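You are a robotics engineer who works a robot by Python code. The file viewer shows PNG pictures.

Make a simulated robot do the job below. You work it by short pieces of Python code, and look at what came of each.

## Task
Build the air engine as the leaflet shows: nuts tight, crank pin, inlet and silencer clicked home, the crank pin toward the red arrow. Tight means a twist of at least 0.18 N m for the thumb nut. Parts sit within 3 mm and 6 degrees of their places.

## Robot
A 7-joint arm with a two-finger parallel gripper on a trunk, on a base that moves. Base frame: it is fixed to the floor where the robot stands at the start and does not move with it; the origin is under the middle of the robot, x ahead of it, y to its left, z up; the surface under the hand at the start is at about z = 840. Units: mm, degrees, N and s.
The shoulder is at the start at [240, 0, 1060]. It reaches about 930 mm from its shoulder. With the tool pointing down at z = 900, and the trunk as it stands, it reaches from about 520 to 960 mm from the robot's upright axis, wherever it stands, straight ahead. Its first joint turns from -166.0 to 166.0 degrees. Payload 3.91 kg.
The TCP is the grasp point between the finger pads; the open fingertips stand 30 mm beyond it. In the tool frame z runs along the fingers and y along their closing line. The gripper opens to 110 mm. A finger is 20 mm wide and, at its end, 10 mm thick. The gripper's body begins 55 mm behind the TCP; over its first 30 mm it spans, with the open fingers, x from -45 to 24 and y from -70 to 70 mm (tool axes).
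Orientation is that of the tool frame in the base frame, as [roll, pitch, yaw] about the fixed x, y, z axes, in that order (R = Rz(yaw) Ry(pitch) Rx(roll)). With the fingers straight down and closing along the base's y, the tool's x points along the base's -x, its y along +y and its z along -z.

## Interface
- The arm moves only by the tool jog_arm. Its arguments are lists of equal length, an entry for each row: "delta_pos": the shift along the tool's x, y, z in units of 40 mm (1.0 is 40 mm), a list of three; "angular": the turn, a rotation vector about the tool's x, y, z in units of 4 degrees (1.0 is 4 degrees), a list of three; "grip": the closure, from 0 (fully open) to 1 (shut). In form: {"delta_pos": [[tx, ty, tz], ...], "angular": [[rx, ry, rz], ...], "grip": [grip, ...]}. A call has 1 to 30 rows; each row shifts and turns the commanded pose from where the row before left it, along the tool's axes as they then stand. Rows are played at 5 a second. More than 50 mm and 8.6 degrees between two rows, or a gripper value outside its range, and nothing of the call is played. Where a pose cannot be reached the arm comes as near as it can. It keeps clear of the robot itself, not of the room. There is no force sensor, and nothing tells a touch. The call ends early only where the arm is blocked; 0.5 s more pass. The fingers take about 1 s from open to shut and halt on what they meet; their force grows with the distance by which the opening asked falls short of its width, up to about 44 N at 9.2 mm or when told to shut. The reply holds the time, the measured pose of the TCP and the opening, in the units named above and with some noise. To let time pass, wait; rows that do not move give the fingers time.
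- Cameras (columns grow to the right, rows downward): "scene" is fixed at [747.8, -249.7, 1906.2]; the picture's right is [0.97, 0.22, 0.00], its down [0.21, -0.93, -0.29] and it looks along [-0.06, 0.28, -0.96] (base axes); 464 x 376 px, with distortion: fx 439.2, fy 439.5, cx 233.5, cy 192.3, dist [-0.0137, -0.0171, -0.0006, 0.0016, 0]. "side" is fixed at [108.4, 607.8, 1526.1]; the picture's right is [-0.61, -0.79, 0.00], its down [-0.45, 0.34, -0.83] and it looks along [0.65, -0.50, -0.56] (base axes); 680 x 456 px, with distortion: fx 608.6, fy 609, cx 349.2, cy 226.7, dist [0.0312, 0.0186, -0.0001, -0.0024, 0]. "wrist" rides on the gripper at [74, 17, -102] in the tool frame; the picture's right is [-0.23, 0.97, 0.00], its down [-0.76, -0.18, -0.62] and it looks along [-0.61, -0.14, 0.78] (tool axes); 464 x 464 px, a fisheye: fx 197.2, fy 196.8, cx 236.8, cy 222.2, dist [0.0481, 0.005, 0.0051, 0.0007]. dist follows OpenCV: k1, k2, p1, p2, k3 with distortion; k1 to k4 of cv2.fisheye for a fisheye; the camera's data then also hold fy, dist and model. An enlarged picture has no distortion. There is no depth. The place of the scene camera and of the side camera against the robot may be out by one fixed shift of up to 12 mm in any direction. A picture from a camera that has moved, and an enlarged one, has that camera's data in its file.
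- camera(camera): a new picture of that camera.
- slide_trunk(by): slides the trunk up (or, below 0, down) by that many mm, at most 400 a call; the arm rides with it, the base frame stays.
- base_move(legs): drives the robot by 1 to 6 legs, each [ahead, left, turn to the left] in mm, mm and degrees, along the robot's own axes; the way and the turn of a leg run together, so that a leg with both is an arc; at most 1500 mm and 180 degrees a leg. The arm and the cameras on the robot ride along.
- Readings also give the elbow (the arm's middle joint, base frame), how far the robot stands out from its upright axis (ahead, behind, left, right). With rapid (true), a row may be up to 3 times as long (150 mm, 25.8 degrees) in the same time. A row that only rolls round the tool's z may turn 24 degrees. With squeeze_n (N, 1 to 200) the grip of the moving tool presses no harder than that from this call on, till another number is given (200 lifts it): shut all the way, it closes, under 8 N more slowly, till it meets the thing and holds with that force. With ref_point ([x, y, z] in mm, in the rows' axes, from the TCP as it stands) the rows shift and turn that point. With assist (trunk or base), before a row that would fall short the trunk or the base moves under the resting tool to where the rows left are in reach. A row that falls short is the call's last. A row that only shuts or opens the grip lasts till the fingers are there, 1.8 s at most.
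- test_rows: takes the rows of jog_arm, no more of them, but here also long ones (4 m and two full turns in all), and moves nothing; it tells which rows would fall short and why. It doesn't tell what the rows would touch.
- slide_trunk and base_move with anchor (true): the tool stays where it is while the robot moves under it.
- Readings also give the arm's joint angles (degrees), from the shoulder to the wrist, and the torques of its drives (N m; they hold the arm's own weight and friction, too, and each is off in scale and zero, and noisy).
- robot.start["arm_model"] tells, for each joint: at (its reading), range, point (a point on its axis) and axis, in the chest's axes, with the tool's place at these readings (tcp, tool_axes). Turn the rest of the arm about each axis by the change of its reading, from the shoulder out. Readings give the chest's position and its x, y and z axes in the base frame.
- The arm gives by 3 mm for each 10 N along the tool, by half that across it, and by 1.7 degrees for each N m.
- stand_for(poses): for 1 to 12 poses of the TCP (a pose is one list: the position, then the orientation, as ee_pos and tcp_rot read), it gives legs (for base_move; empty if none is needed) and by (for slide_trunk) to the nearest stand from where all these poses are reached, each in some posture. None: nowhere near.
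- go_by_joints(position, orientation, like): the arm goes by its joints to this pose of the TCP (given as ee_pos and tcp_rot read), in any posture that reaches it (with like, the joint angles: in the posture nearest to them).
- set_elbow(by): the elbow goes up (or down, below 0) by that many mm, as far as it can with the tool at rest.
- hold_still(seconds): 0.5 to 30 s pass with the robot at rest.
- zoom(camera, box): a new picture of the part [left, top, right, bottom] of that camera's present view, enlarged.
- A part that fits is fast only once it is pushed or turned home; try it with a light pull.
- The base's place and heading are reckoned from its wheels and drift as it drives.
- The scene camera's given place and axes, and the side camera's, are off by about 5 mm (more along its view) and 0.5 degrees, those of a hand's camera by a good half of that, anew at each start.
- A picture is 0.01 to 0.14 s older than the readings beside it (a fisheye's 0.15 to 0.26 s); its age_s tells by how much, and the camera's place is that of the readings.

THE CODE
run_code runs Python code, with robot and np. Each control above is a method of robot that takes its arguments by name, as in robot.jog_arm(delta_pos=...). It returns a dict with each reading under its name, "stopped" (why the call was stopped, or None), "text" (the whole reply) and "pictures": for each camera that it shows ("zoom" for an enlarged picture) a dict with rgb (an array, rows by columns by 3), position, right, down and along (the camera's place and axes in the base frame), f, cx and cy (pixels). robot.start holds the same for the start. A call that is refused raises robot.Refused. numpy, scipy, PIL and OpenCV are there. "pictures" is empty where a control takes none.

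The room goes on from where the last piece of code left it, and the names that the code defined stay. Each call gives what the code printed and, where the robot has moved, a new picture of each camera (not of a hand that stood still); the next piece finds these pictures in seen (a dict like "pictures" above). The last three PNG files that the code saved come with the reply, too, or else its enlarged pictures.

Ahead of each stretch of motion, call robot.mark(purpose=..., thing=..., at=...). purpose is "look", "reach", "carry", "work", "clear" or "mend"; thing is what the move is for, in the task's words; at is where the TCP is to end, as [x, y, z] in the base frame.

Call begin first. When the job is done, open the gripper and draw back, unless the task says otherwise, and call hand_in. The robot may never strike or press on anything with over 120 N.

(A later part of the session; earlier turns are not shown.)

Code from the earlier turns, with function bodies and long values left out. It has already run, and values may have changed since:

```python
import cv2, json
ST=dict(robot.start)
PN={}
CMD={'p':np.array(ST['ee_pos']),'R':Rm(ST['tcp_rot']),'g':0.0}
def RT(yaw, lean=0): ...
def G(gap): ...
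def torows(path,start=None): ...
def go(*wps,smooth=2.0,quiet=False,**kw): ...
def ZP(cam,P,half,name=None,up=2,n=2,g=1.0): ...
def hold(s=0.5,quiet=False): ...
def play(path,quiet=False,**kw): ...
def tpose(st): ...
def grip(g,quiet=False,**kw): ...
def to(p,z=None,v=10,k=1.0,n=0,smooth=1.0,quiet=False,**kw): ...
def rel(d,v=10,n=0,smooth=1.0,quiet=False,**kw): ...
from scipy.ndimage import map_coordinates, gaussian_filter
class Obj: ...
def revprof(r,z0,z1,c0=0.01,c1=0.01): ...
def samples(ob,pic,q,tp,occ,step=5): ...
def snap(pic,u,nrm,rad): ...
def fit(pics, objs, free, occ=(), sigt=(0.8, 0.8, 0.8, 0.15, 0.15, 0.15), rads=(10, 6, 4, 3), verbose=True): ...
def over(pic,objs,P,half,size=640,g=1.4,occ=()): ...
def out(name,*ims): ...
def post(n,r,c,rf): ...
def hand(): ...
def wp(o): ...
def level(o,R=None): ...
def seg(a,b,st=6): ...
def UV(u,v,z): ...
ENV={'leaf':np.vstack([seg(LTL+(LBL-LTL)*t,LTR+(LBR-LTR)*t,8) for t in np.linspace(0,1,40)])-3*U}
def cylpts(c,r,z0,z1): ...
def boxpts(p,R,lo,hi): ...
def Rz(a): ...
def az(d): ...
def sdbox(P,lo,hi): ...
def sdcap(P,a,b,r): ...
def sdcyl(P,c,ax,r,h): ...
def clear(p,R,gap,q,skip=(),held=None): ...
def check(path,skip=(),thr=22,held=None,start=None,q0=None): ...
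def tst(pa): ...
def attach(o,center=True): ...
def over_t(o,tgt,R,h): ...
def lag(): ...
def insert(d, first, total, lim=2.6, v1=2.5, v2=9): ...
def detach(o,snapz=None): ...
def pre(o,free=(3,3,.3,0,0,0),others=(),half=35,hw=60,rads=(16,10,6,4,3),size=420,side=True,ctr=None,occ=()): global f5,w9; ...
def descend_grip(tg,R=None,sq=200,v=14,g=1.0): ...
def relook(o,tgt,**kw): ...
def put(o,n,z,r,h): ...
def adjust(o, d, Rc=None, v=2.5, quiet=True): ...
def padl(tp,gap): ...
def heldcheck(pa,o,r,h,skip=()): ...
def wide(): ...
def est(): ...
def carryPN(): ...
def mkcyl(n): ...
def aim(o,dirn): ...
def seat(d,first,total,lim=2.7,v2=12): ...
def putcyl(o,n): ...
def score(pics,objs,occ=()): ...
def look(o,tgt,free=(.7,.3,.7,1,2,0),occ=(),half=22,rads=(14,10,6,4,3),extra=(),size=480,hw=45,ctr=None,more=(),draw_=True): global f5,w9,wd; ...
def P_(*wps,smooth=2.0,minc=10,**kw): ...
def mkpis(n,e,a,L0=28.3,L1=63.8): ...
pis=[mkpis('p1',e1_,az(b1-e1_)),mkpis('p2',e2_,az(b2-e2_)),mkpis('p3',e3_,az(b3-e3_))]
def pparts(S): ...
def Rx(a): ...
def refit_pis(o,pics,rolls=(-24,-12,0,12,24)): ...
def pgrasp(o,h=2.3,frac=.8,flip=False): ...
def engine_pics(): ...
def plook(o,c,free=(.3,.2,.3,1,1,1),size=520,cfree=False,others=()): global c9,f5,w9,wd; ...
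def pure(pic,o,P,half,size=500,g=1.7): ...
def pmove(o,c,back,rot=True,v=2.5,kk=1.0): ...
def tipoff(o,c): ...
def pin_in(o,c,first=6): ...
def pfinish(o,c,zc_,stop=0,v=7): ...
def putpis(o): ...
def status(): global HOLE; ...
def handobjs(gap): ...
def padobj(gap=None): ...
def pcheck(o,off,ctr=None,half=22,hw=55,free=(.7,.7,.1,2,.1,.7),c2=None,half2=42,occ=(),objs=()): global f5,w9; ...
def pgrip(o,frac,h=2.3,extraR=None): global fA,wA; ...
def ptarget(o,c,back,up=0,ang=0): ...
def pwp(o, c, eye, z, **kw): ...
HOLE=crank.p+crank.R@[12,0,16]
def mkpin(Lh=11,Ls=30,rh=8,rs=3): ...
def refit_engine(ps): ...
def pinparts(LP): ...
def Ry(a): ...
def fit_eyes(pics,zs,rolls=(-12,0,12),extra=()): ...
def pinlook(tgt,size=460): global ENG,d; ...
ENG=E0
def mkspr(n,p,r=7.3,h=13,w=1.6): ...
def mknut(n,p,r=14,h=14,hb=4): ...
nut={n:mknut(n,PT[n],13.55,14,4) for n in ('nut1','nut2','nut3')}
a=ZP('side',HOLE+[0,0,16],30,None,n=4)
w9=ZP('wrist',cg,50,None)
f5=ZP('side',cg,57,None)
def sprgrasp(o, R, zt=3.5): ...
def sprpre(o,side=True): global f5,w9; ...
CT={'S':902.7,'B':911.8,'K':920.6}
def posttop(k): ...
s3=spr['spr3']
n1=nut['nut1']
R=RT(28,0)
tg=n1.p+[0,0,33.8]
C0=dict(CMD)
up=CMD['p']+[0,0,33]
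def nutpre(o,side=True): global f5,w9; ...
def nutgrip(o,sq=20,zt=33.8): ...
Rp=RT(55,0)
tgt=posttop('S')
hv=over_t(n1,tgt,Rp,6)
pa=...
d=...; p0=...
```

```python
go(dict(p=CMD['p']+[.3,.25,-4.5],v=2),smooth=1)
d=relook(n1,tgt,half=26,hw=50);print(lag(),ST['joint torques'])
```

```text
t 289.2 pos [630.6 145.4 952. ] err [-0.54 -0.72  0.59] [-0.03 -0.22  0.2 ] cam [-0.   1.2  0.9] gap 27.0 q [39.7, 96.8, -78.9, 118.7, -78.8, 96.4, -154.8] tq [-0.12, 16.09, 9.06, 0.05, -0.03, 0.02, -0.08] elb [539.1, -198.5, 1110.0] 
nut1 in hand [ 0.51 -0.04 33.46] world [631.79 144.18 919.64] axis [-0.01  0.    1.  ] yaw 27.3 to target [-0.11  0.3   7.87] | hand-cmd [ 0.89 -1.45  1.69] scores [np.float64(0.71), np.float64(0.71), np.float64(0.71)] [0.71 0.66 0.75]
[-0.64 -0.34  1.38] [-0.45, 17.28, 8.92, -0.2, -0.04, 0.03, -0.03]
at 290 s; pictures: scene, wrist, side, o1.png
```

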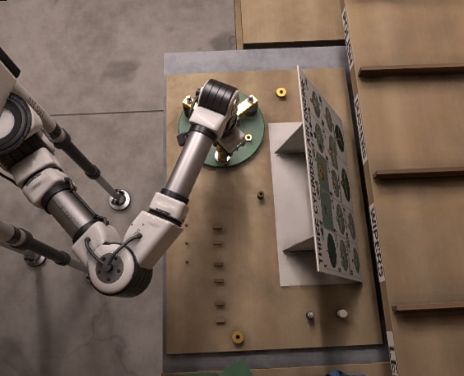

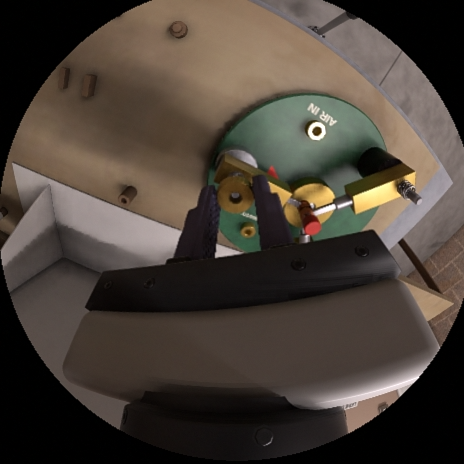

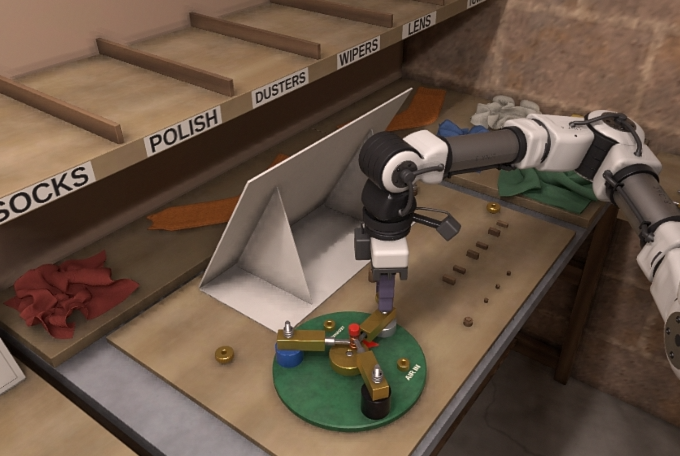

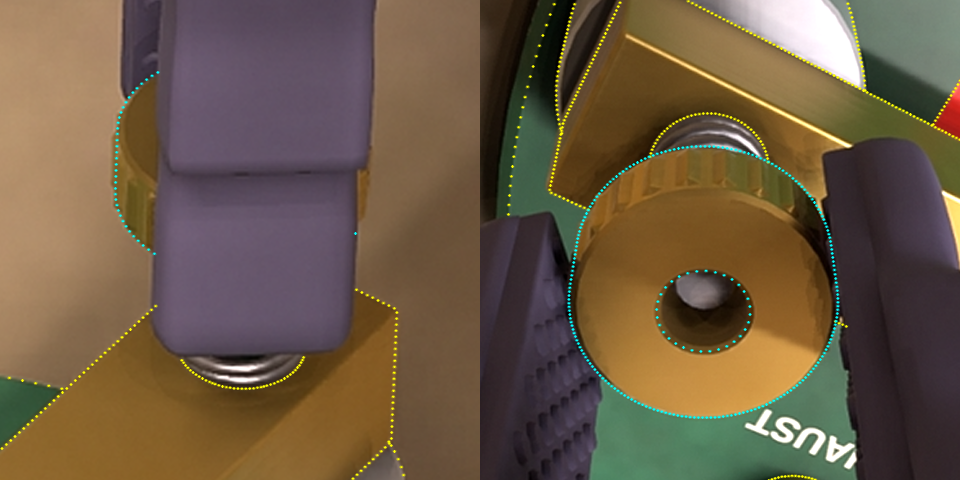

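```python
def turnpath(deg,dz=0,g=None,wmax=23,start=None,dxy=(0,0)):
    c=start or CMD;n=max(2,int(np.ceil(abs(deg)/wmax+1.0)));w=np.ones(n);w[0]=w[-1]=.5
    t=np.cumsum(w)/w.sum();g=c['g'] if g is None else g
    return [(c['p']+np.array([dxy[0],dxy[1],dz])*a,Rz(-deg*a)@c['R'],g) for a in t]
pa=turnpath(312,-1.2)
check(pa,skip=('nut1','S','spr1'),thr=40);tst(pa)
print(CMD['R'][:,2],torows(pa)['delta_pos'][3],torows(pa)['angular'][3])
```

```text
15 rows; ik 0.0 q [ 41. 124. -95. 119. -61.  70. 148.] q7 -144 148 elbow [ 490. -170. 1260.] {'fing/cylB': (17, 13)}
every row is in reach
[ 0.  0. -1.] [0.0, 0.0, 0.00214] [0.0, 0.0, 5.57143]
at 290 s; pictures: scene, wrist, side
```

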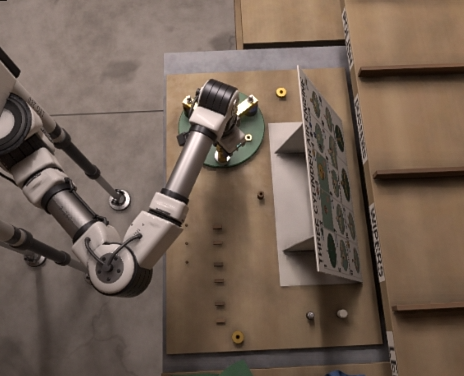

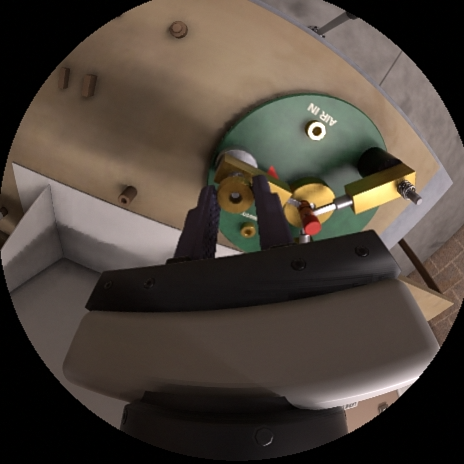

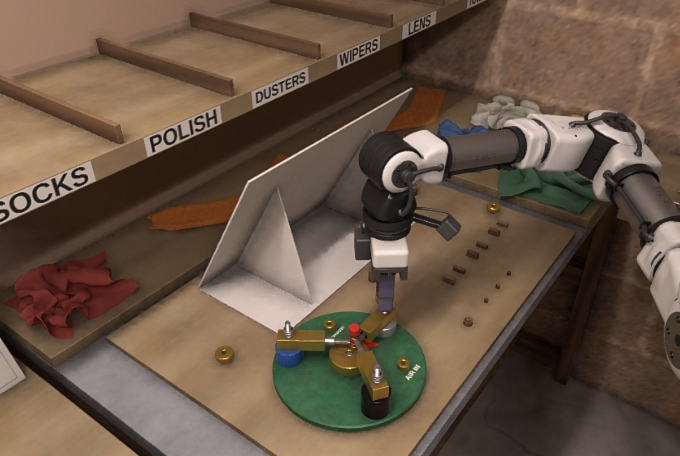

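```python
robot.mark(purpose='work',thing='thumb nut',at=(CMD['p']+[0,0,-1.2]).round(1).tolist())
try: play(pa)
except robot.Refused as e: print('refused',e)
d=relook(n1,tgt,half=26,hw=50,free=(.5,.2,.5,1,1,0));print(lag(),ST['joint torques'])
```

```text
t 293.2 pos [631.3 145.8 950.1] err [ 0.16 -0.32 -0.11] [ 0.12 -0.08 -0.2 ] cam [-2.1 -0.9  1.1] gap 26.4 q [41.5, 111.6, -87.5, 118.7, -69.7, 81.9, 153.5] tq [0.08, 16.3, 7.33, -0.92, 0.06, 0.1, -0.02] elb [513.9, -193.7, 1197.0] 
nut1 in hand [ 0.31  0.02 33.32] world [631.62 144.38 918.67] axis [-0. -0.  1.] yaw 74.8 to target [0.06 0.09 8.84] | hand-cmd [ 0.42 -1.3   1.77] scores [np.float64(0.68), np.float64(0.68), np.float64(0.68)] [0.7  0.65 0.7 ]
[-1.15 -1.44  0.77] [-0.03, 15.91, 7.99, -0.93, -0.01, 0.18, -0.05]
at 294 s; pictures: scene, wrist, side, o1.png
```

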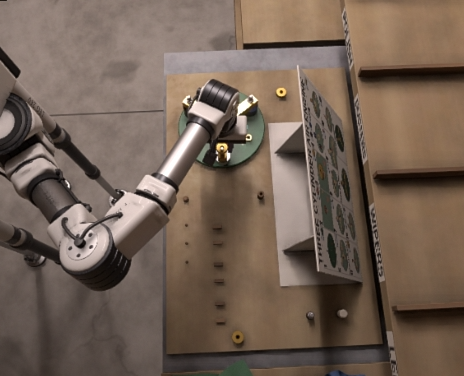

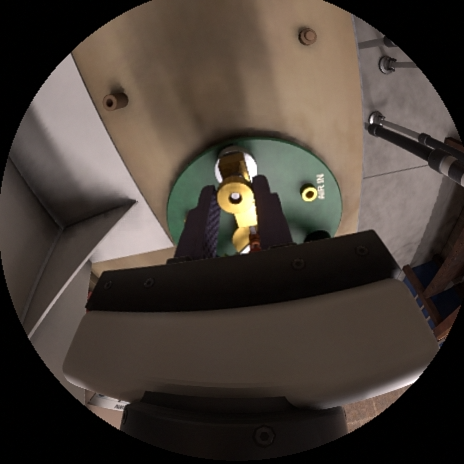

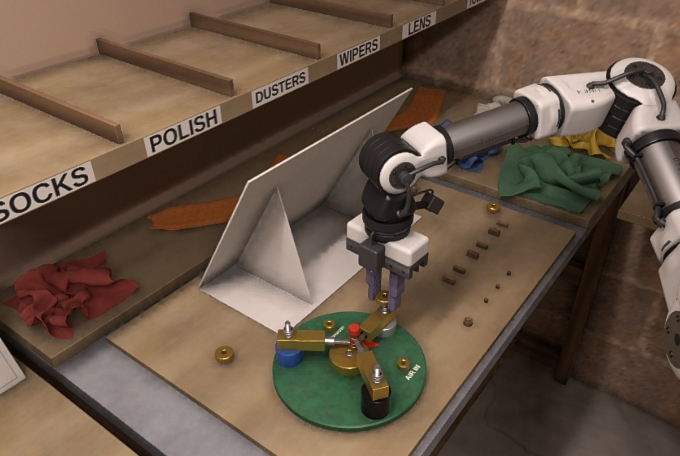

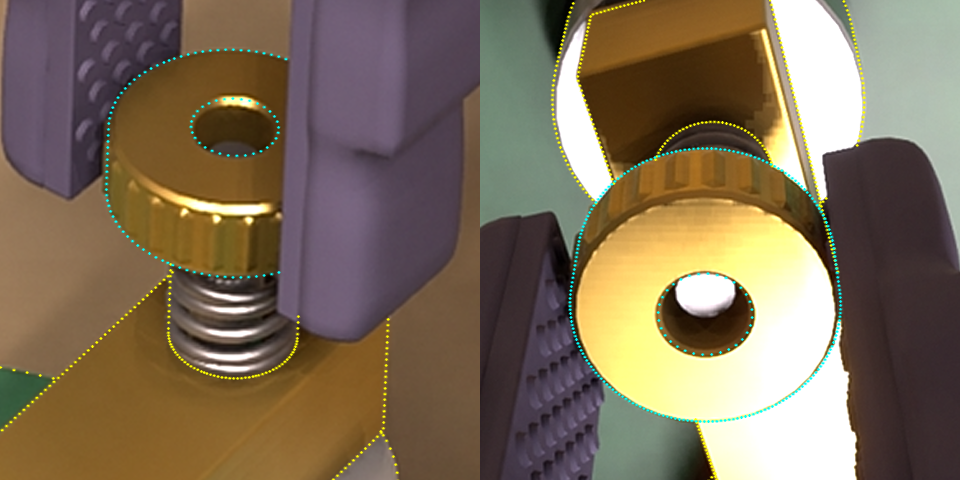

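```python
PITCH=1.25
def stroke(back,deg,sq=20,dz0=0,dxy=(0,0),wmax=23):
    pa=[(CMD['p'],CMD['R'],G(35))]+turnpath(-back,dz0,G(35),dxy=dxy)
    pa.append((pa[-1][0],pa[-1][1],1.0));play(pa,quiet=True,squeeze_n=sq)
    g0=ST['finger_gap'];q0=ST['joint angles'][6]
    play(turnpath(deg,-PITCH*deg/360,wmax=wmax),quiet=True)
    print('t',ST['time_s'],'gap',g0,ST['finger_gap'],'q7',q0,ST['joint angles'][6],'tq',ST['joint torques'],'lag',lag().round(1),'elbow',ST['elbow'])
    return ST['joint torques'][6]
tot=312
for i in range(2):
    t7=stroke(312,312,dz0=1.2 if i==0 else 0);tot+=312
    if abs(t7)>.17: break
d=relook(n1,tgt,half=26,hw=50,free=(.5,.2,1,1,1,0));print(tot,ST['joint torques'])
```

```text
t 301.8 gap 27.3 27.3 q7 -154.3 153.5 tq [-0.11, 16.72, 9.0, -0.92, 0.02, -0.01, 0.02] lag [-1.6 -1.  -0.2] elbow [512.8, -194.9, 1188.9]
t 310.6 gap 26.7 26.6 q7 -154.1 153.9 tq [-1.27, 16.85, 10.08, -1.01, 0.22, -0.58, -0.05] lag [-0.6 -1.1 -0.2] elbow [517.6, -197.4, 1185.2]
nut1 in hand [-0.23 -0.01 32.72] world [631.69 144.31 916.32] axis [-0.01  0.    1.  ] yaw 75.0 to target [-0.01  0.16 11.19] | hand-cmd [ 0.46 -2.06 -0.21] scores [np.float64(0.66), np.float64(0.68), np.float64(0.55)] [0.68 0.66 0.69]
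936 [-1.52, 16.69, 10.14, -0.5, 0.15, -0.54, -0.03]
at 311 s; pictures: scene, wrist, side, o1.png
```

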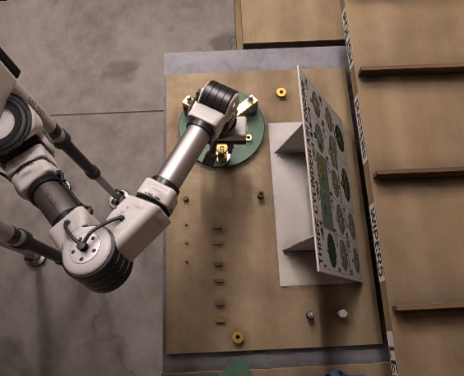

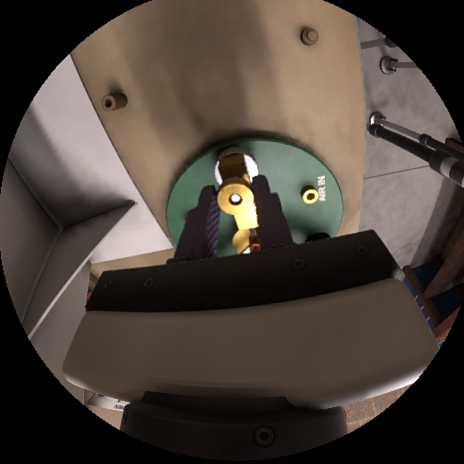

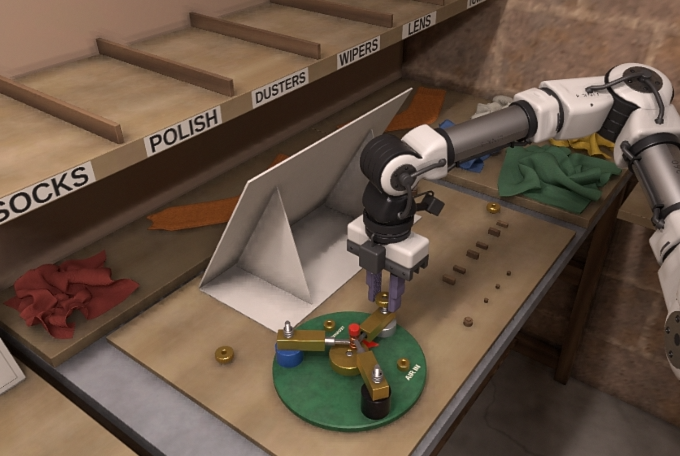

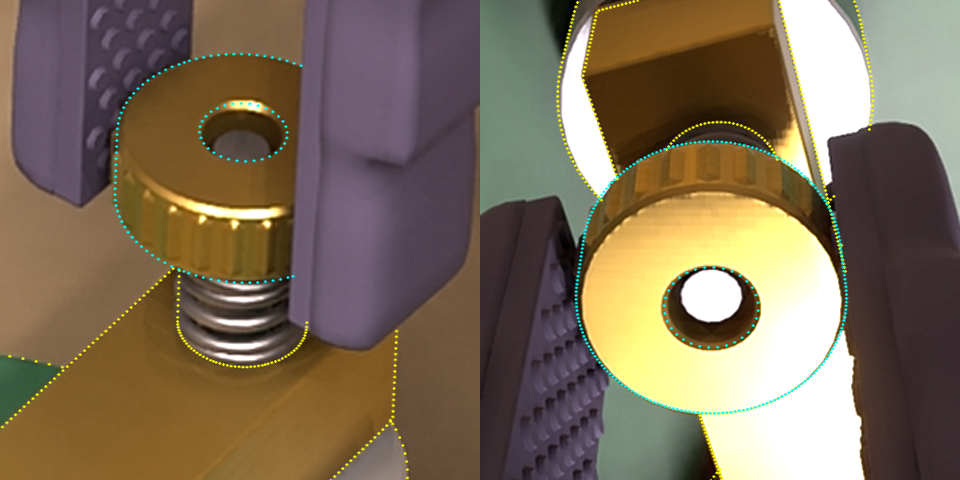

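```python
t7=stroke(312,312);tot+=312
d=relook(n1,tgt,half=26,hw=50,free=(.5,.2,1,1,1,0));print(tot,ST['joint torques'])
```

```text
t 319.8 gap 26.9 26.8 q7 -154.1 154.3 tq [-1.38, 16.49, 10.74, -1.25, 0.13, -0.32, 0.02] lag [-1.9 -1.6 -0.5] elbow [519.1, -197.9, 1185.1]
nut1 in hand [ 0.06  0.06 32.19] world [631.64 144.34 915.28] axis [-0.01 -0.    1.  ] yaw 74.8 to target [ 0.03  0.14 12.23] | hand-cmd [ 0.49 -1.6  -0.7 ] scores [np.float64(0.69), np.float64(0.6), np.float64(0.57)] [0.71 0.65 0.71]
1248 [-1.08, 17.22, 11.09, -0.94, 0.07, -0.47, -0.04]
at 320 s; pictures: scene, wrist, side, o1.png
```

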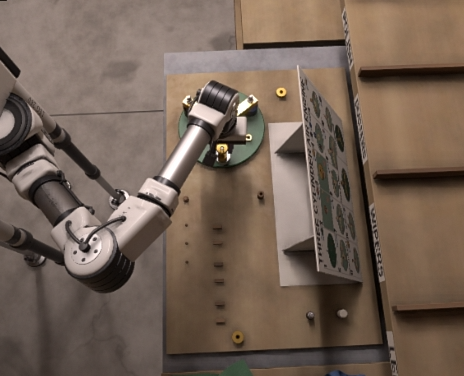

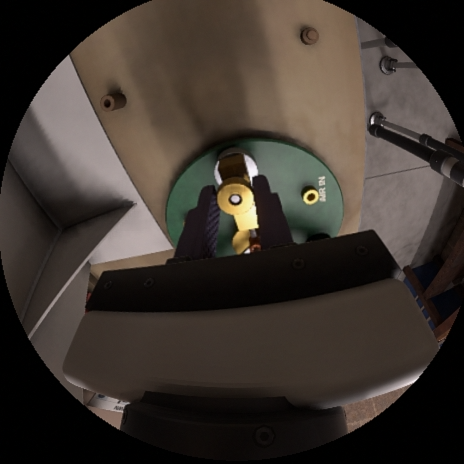

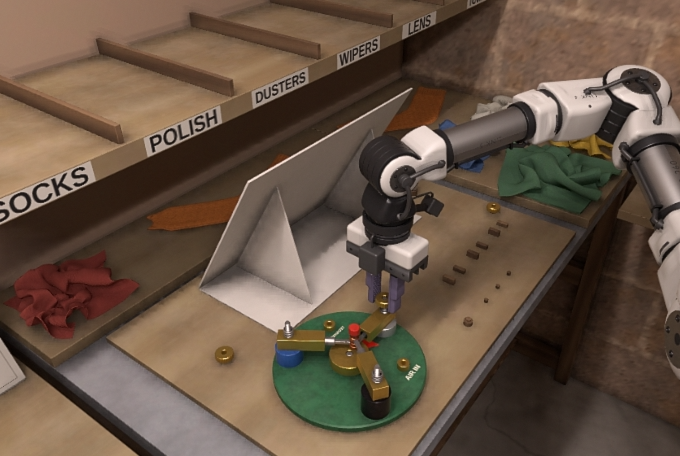

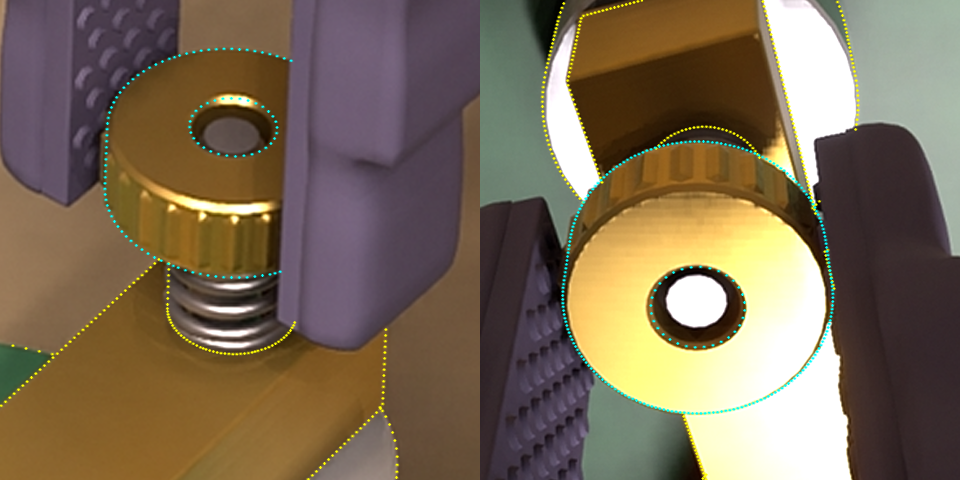

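```python
t7=stroke(312,160);tot+=160;left=152
def tq7(): return ST['joint torques'][6]
while tq7()<.25 and left>=30:
    play(turnpath(38,-PITCH*38/360,wmax=19),quiet=True);tot+=38;left-=38
    print(tot,ST['joint angles'][6],ST['joint torques'],ST['finger_gap'],ST['time_s'])
d=relook(n1,tgt,half=26,hw=50,free=(.5,.2,1,1,1,0));print(tot,ST['joint torques'])
```

```text
t 327.3 gap 27.0 27.0 q7 -154.0 3.6 tq [-0.57, 16.13, 10.74, -0.59, 0.14, -0.47, -0.01] lag [-0.4 -4.3 -1.2] elbow [526.5, -203.7, 1155.6]
1446 40.3 [-1.36, 16.8, 9.82, -1.61, -0.33, -0.73, 0.06] 27.0 328.3
1484 78.1 [-0.52, 16.19, 10.04, -0.44, 0.26, -0.46, 0.07] 26.5 329.5
1522 115.9 [0.23, 17.95, 9.72, -1.28, -0.29, 0.06, 0.08] 26.7 330.8
1560 153.5 [0.94, 17.35, 8.75, -0.85, -0.05, 0.29, 0.11] 27.3 331.8
nut1 in hand [ 0.31  0.   31.93] world [631.81 144.31 914.35] axis [-0.01 -0.01  1.  ] yaw 75.5 to target [-0.13  0.17 13.16] | hand-cmd [ 0.48 -1.49 -0.8 ] scores [np.float64(0.67), np.float64(0.67), np.float64(0.6)] [0.71 0.63 0.67]
1560 [0.51, 17.07, 8.93, -1.3, -0.24, 0.29, 0.08]
at 332 s; pictures: scene, wrist, side, o1.png
```

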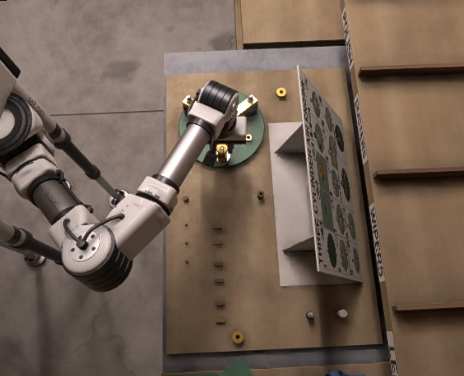

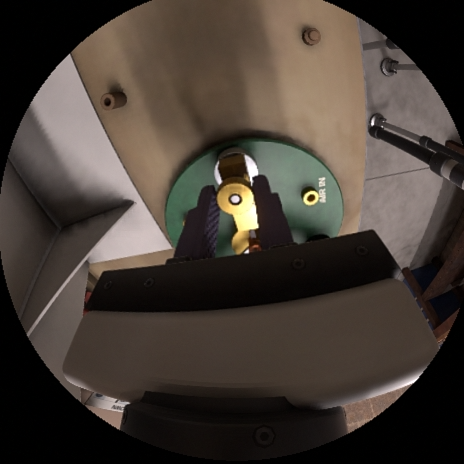

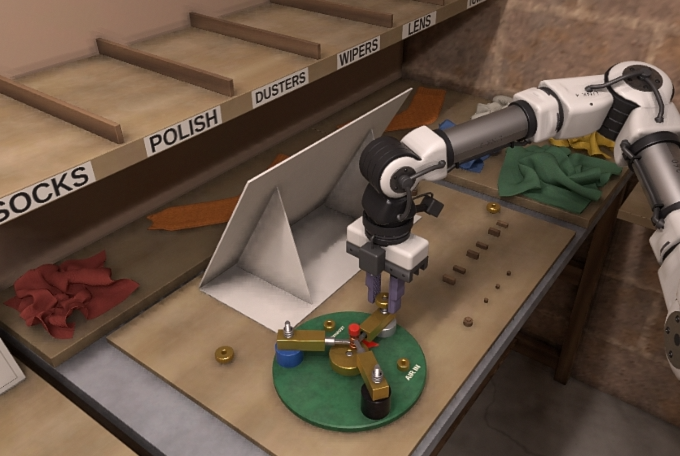

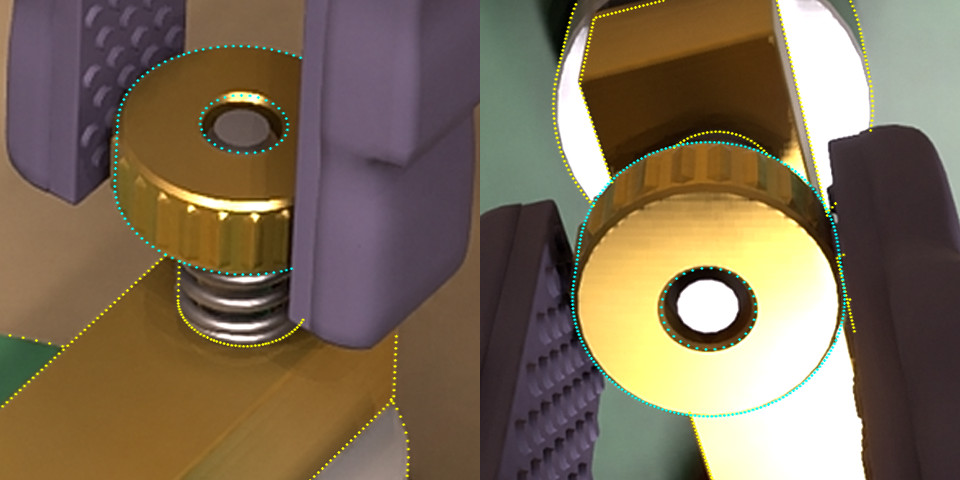

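```python
t7=stroke(240,60,sq=30,wmax=20);tot+=60;left=180
while tq7()<.28 and left>=30:
    play(turnpath(60,-PITCH*60/360,wmax=20),quiet=True);tot+=60;left-=60
    print(tot,ST['joint angles'][6],ST['joint torques'],ST['finger_gap'],ST['time_s'])
d=relook(n1,tgt,half=26,hw=50,free=(.5,.2,1,1,1,0));print(tot,ST['joint torques'])
```

```text
t 338.2 gap 26.9 27.0 q7 -82.5 -23.4 tq [0.08, 18.25, 10.15, -0.45, 0.02, 0.15, 0.21] lag [ 0.  -1.3 -1.9] elbow [534.7, -202.0, 1118.1]
1680 35.6 [-0.17, 17.57, 9.74, -0.29, 0.39, 0.04, 0.17] 27.0 340.2
1740 93.8 [-0.41, 15.62, 10.48, -0.75, 0.17, -0.28, 0.17] 26.9 341.5
1800 153.8 [0.35, 17.1, 7.89, -1.18, 0.05, 0.29, 0.21] 26.9 342.7
nut1 in hand [ 0.9   0.04 31.72] world [631.54 144.53 914.6 ] axis [-0.01 -0.01  1.  ] yaw 75.6 to target [ 0.14 -0.05 12.91] | hand-cmd [ 0.07 -0.62  0.07] scores [np.float64(0.66), np.float64(0.66), np.float64(0.66)] [0.69 0.66 0.63]
1800 [0.32, 16.2, 8.34, -0.86, 0.02, 0.37, 0.01]
at 343 s; pictures: scene, wrist, side, o1.png
```

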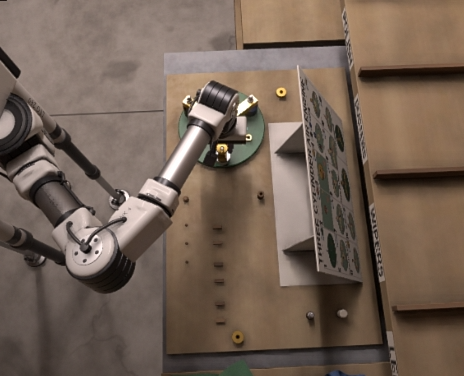

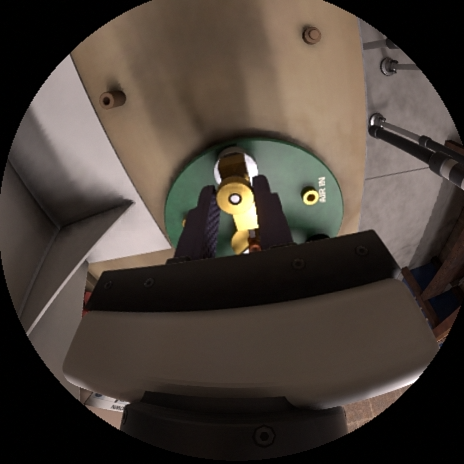

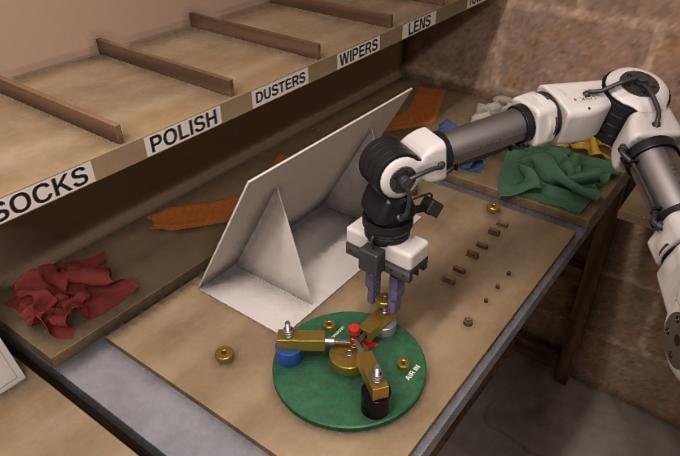

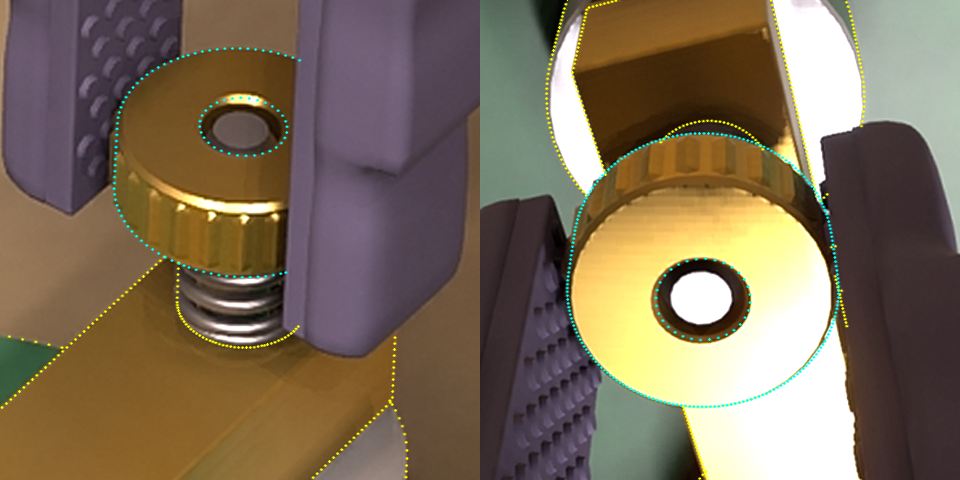

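```python
cN=tgt+[0,0,-4]
a0=ZP('side',cN,57,None,n=4);q0=ST['joint angles'][6]
grip(1.0,squeeze_n=200);print(ST['joint torques'])
pa=[(CMD['p'],Rz(-a)@CMD['R'],1.0) for a in (4,9,14)];tst(pa);play(pa)
a1=ZP('side',cN,57,None,n=4)
out('o1',over(a0,[],cN,18,600,g=1.6),over(a1,[],cN,18,600,g=1.6))
```

```text
t 343.9 pos [631.1 145.6 944.8] err [-0.04 -0.52 -1.45] [ 0.12 -0.07  0.2 ] cam [-2.9  0.8 -0. ] gap 26.5 q [41.3, 109.2, -86.8, 119.0, -71.7, 83.4, 154.0] tq [0.72, 16.48, 7.84, -1.12, 0.02, 0.13, 0.09] elb [519.1, -196.0, 1180.0] 
[0.72, 16.48, 7.84, -1.12, 0.02, 0.13, 0.09]
every row is in reach
t 344.9 pos [631.5 145.4 943.3] err [ 0.36 -0.72 -2.95] [ 0.1 -0.1  0.3] cam [-0.6  0.7  2.2] gap 26.6 q [41.5, 111.0, -87.9, 119.0, -70.6, 81.6, 167.2] tq [-0.58, 17.59, 8.73, -1.27, -0.05, 0.15, 0.18] elb [515.8, -193.3, 1189.9]
at 345 s; pictures: scene, wrist, side, o1.png
```

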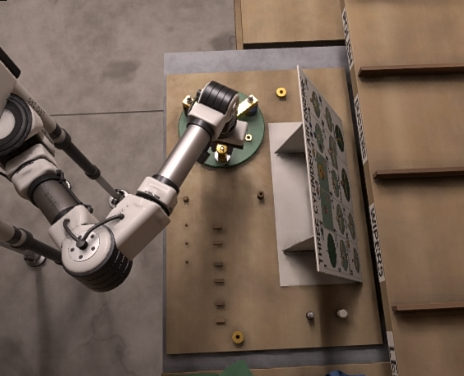

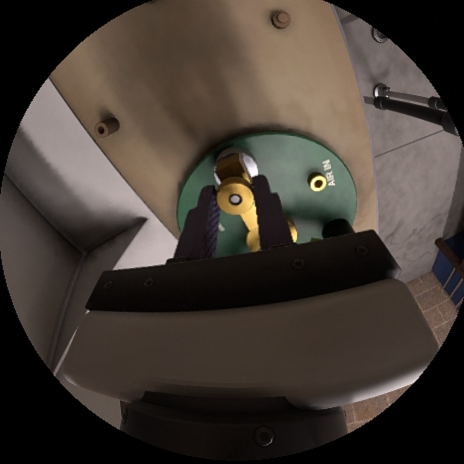

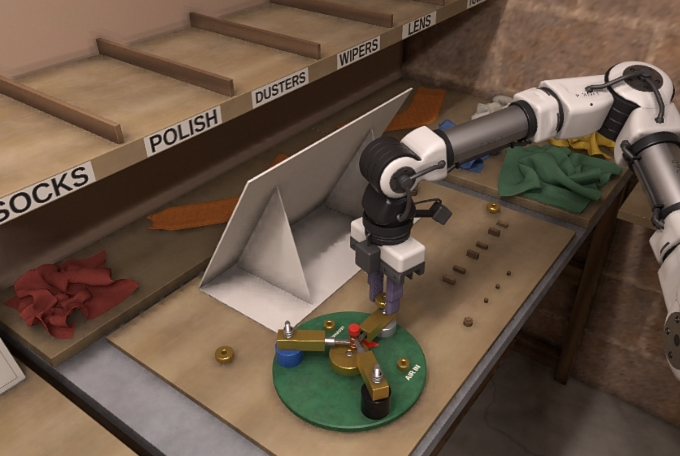

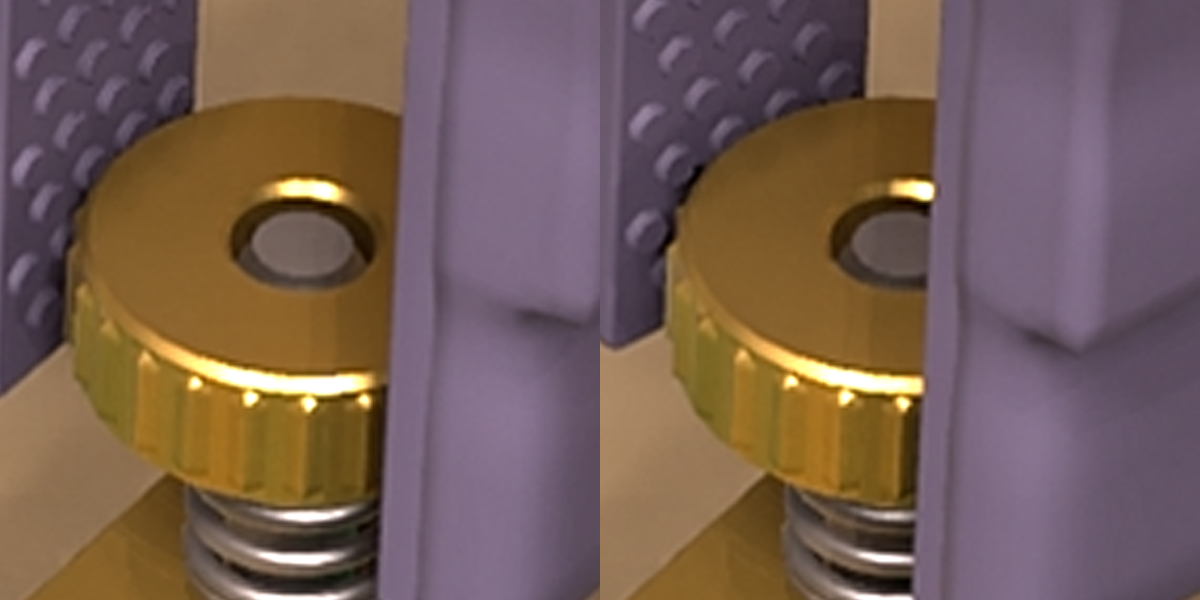

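```python
a0=a1
t7=stroke(76,52,sq=200,wmax=20,dz0=.8)
a1=ZP('side',cN,57,None,n=4)
for i in range(3):
    r=robot.camera(camera='side');print(r.get('time_s'),r.get('joint torques'))
out('o1',over(a0,[],cN,18,600,g=1.6),over(a1,[],cN,18,600,g=1.6))
```

```text
t 349.3 gap 26.2 26.5 q7 94.1 144.5 tq [1.21, 17.72, 9.59, -0.28, 0.23, 0.53, 0.15] lag [-1.7 -1.1 -0.7] elbow [520.6, -199.5, 1172.9]
None None
None None
None None
at 349 s; pictures: scene, wrist, side, o1.png
```

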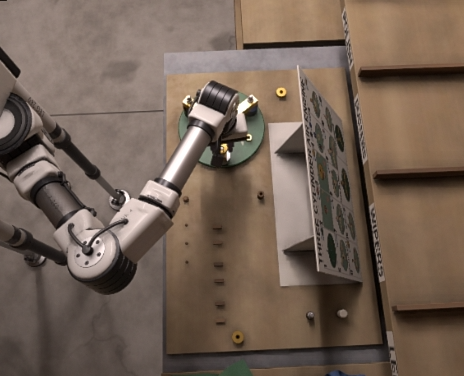

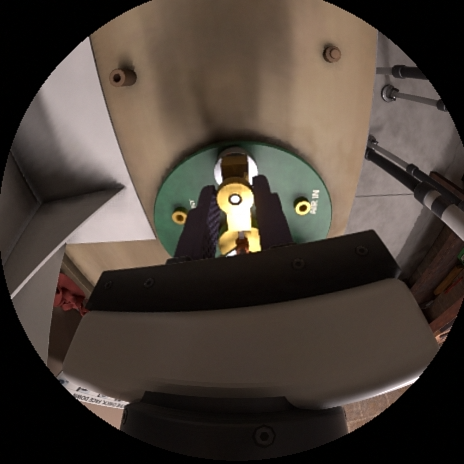

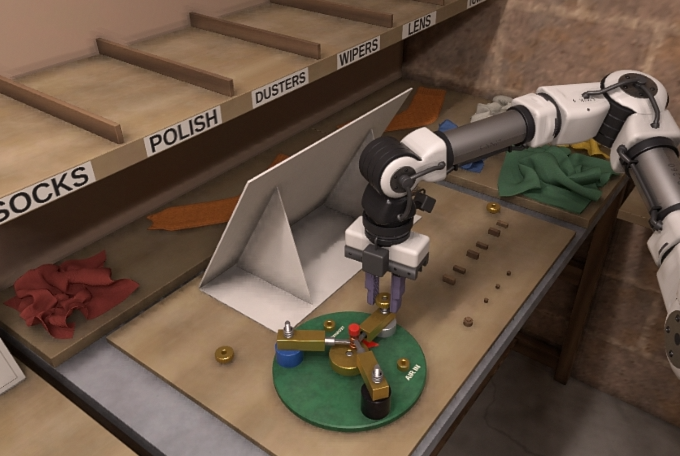

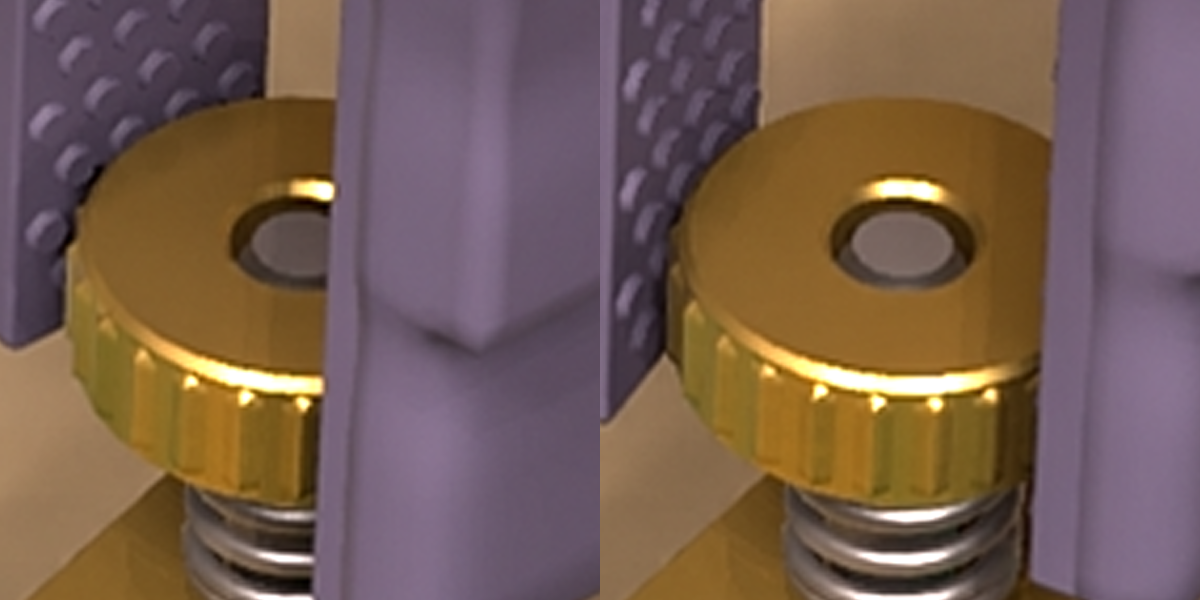

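```python
def sinkpx(A,B,box):
    x0,y0,x1,y1=box;a=cv2.cvtColor(A,cv2.COLOR_RGB2GRAY).astype(np.float32);b=cv2.cvtColor(B,cv2.COLOR_RGB2GRAY).astype(np.float32)
    a=gaussian_filter(a,1.5);b=gaussian_filter(b,1.5)
    W=np.array([[1,0,x0],[0,1,y0]],np.float32)
    try: cc,W=cv2.findTransformECC(a[y0:y1,x0:x1].copy(),b,W,cv2.MOTION_TRANSLATION,(3,200,1e-7),None,1)
    except cv2.error: return None
    return round(cc,3),round(float(W[0,2]-x0),2),round(float(W[1,2]-y0),2)
A=over(a0,[],cN,18,600,g=1.6);B=over(a1,[],cN,18,600,g=1.6)
print('hole',sinkpx(A,B,(215,165,325,305)),'rim top',sinkpx(A,B,(275,85,325,115)),'spring',sinkpx(A,B,(175,520,300,595)),'cyl',sinkpx(A,B,(40,490,175,590)))
print('px per mm of sink',16.67*np.cos(np.radians(41.5)))
def prof(I,xs,y0,y1):
    g=np.sqrt(I.astype(float)+4);p=g[y0:y1,xs[0]:xs[1]].mean(1);e=np.linalg.norm(np.gradient(gaussian_filter(p,(1.5,0)),axis=0),axis=1);i=e.argmax()
    return y0+i+.5*(e[i-1]-e[i+1])/(e[i-1]-2*e[i]+e[i+1])
for nm,xs,y0,y1 in (('rim',(280,320),80,115),('hole low',(290,318),275,305),('hole hi',(290,318),168,188),('front',(250,310),362,384)):
    print(nm,prof(A,xs,y0,y1),prof(B,xs,y0,y1))
```

```text
hole (0.866, -1.8, 0.14) rim top (0.99, 11.05, 0.72) spring (0.959, 0.36, 0.25) cyl (0.967, -0.07, -0.27)
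px per mm of sink 12.485091865552668
rim 97.72665191585264 97.99537729533942
hole low 277.31081897876544 277.21596167517936
hole hi 179.81007923975304 179.20428795042253
front 374.4565430496002 374.4290693707641
at 349 s; pictures: none, as the robot has not moved
```

```python
detach(n1);n1.R=np.eye(3);n1.p=np.r_[tgt[:2],tgt[2]-13];ENG.append(n1);ENV['nut1']=cylpts(n1.p,14,n1.p[2]+4,n1.p[2]+14)
n2=nut['nut2'];y0=az(-CMD['R'][:,0]);print(y0)
tg=n2.p+[0,0,33.8]
C0=dict(CMD);CMD['g']=G(37)
up=CMD['p']+[0,0,28]
a_,b_=np.array([636,125,980.]),np.array([750,-235,945.])
wps=[dict(p=up,v=20)]+[dict(p=a_+(b_-a_)*t,R=RT(y0-360+(-5-(y0-360))*(.04+.96*t),0),v=42,w=21) for t in (0,.33,.66,1)]+[dict(p=tg+[-1,3,34],v=32),dict(p=tg+[0,0,18],v=16)]
pa=P_(*wps,skip=('nut1','nut2','S','spr1'))
CMD.update(C0)
robot.mark(purpose='clear',thing='thumb nut',at=up.round(1).tolist())
grip(G(37),quiet=True)
robot.mark(purpose='reach',thing='thumb nut',at=tg.round(1).tolist())
tst(pa)
try:
    play(pa);hold(quiet=True);nutpre(n2)
except robot.Refused as e: print('refused',e)
```

```text
113.0
18 rows; ik 0.0 q [  67.   87.  -79.   81.  -94.  100. -161.] q7 -161 145 elbow [ 415. -317. 1049.] {}
every row is in reach
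refused row 3 steps farther than a row can; nothing moved
at 350 s; pictures: scene, wrist, side
```

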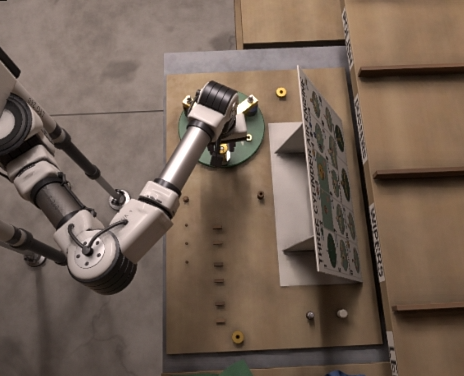

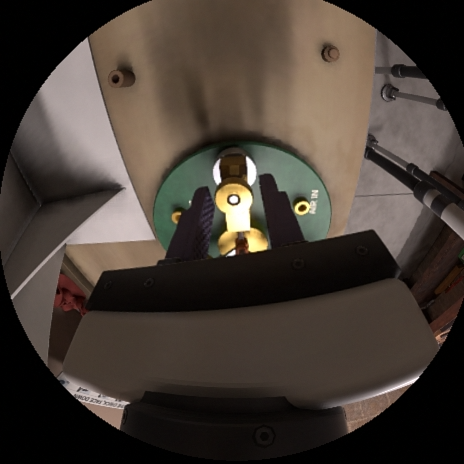

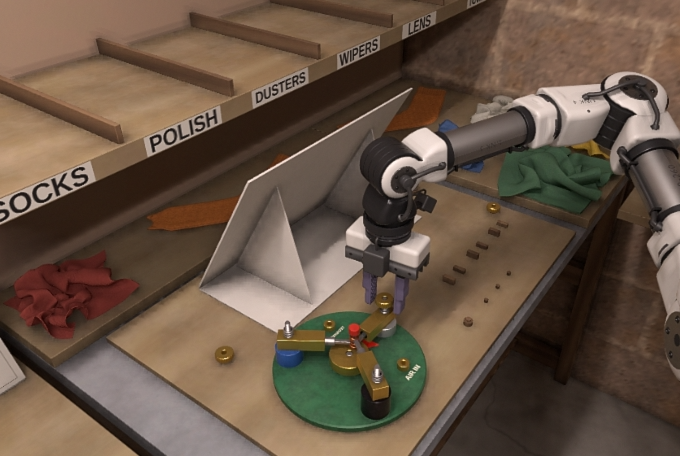

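```python
up=CMD['p']+[0,0,28]
wps=[dict(p=up,R=RT(-247+10,0),v=20,w=8.4),dict(p=a_,R=RT(-247+16,0),w=8.4),dict(p=b_,R=RT(-125,0),v=42,w=8.4),dict(p=tg+[-1,3,34],R=RT(-115,0),v=32,w=8.4),dict(p=tg+[0,0,18],R=RT(-110,0),v=16,w=8.4)]
pa=P_(*wps,skip=('nut1','nut2','S','spr1'))
play(pa);hold(quiet=True);nutpre(n2)
ea,eb,ec=engine_pics();refit_engine(pis)
```

```text
20 rows; ik 0.0 q [ 67.  90. -83.  81. -91.  97. -56.] q7 -56 143 elbow [ 412. -319. 1066.] {}
t 354.8 pos [ 767.  -268.1  903.5] err [-0.53 -2.02 -0.6 ] [ 0.25 -0.2   0.2 ] cam [-0.9 -1.6 -1.1] gap 36.5 q [67.5, 91.0, -84.0, 81.2, -89.8, 95.9, -56.5] tq [-0.68, 23.45, 10.46, 0.7, 0.01, -0.01, -0.05] elb [410.9, -319.3, 1069.3] 
moved [0.01 0.02 0.  ] hand-cmd [ 0.15 -2.08 -1.28] score [0.47 0.78] in hand [ 1.66 -0.93 50.53]
crank [607.88 229.58 869.73] -74.0 [('cylA', [0.7, 1.9, -127.7]), ('cylB', [0.2, 0.3, 104.3]), ('cylC', [0.9, 1.5, -20.2])] [('p1', [0.5, 0.21, 6.18], [3.6, -1.2, -74.9]), ('p2', [0.01, 0.02, 11.61], [-1.8, -4.0, 52.8]), ('p3', [0.43, -0.13, 19.73], [-7.7, -4.9, 160.8])]
at 355 s; pictures: scene, wrist, side, o1.png, o2.png
```

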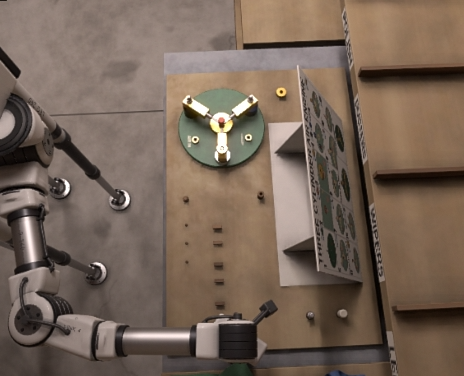

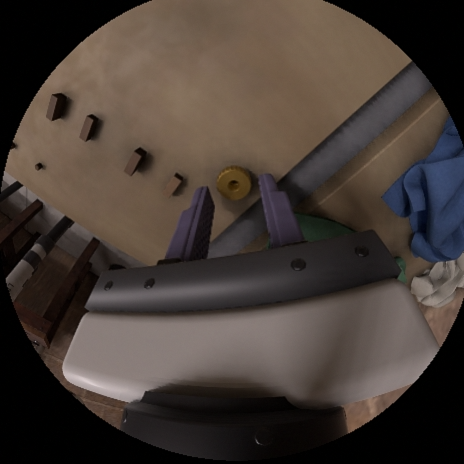

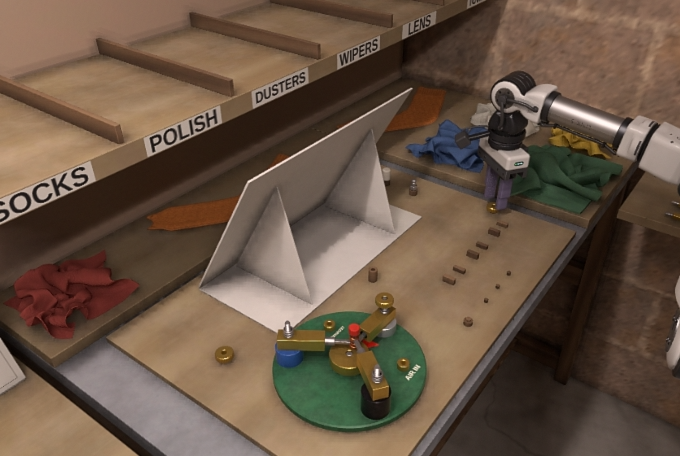

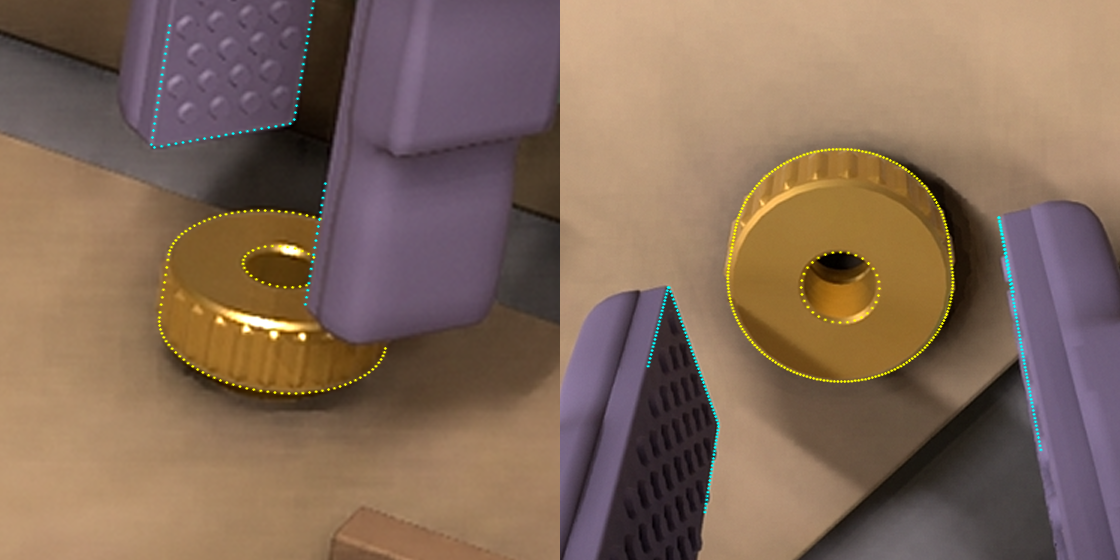

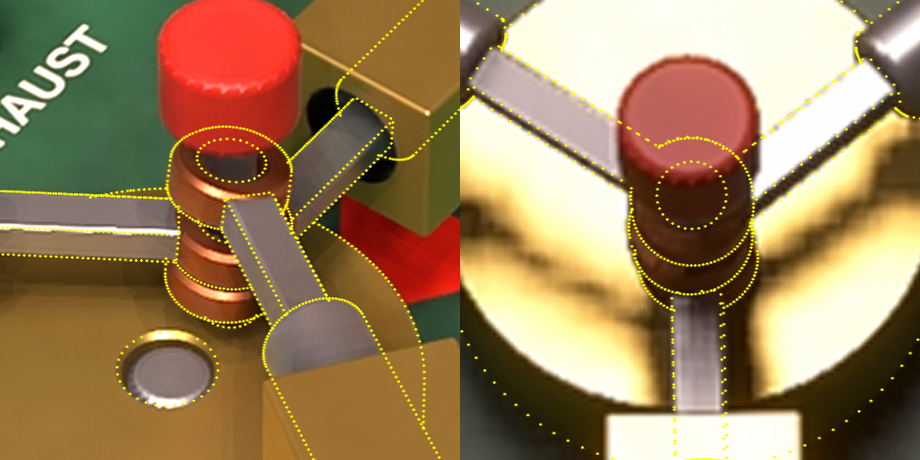

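```python
def eyeshot(name='o1',show_=True):
    a=ZP('side',HOLE+[0,0,16],30,None,n=4);a['hand']=False
    b=ZP('scene',HOLE+[0,0,16],25,None,n=4);b['hand']=False
    EYES.append((ST['time_s'],a,b))
    if show_: out(name,over(a,[],HOLE+[-3,6,16],28,800,g=1.8),over(b,[],HOLE+[0,0,16],45,800,g=1.2))
    return a,b
EYES=[];a_old=a
a,b=eyeshot()
out('o2',over(a_old,[],HOLE+[-3,6,16],28,800,g=1.8),over(a,[],HOLE+[-3,6,16],28,800,g=1.8))
```

```text
at 355 s; pictures: o1.png, o2.png
```

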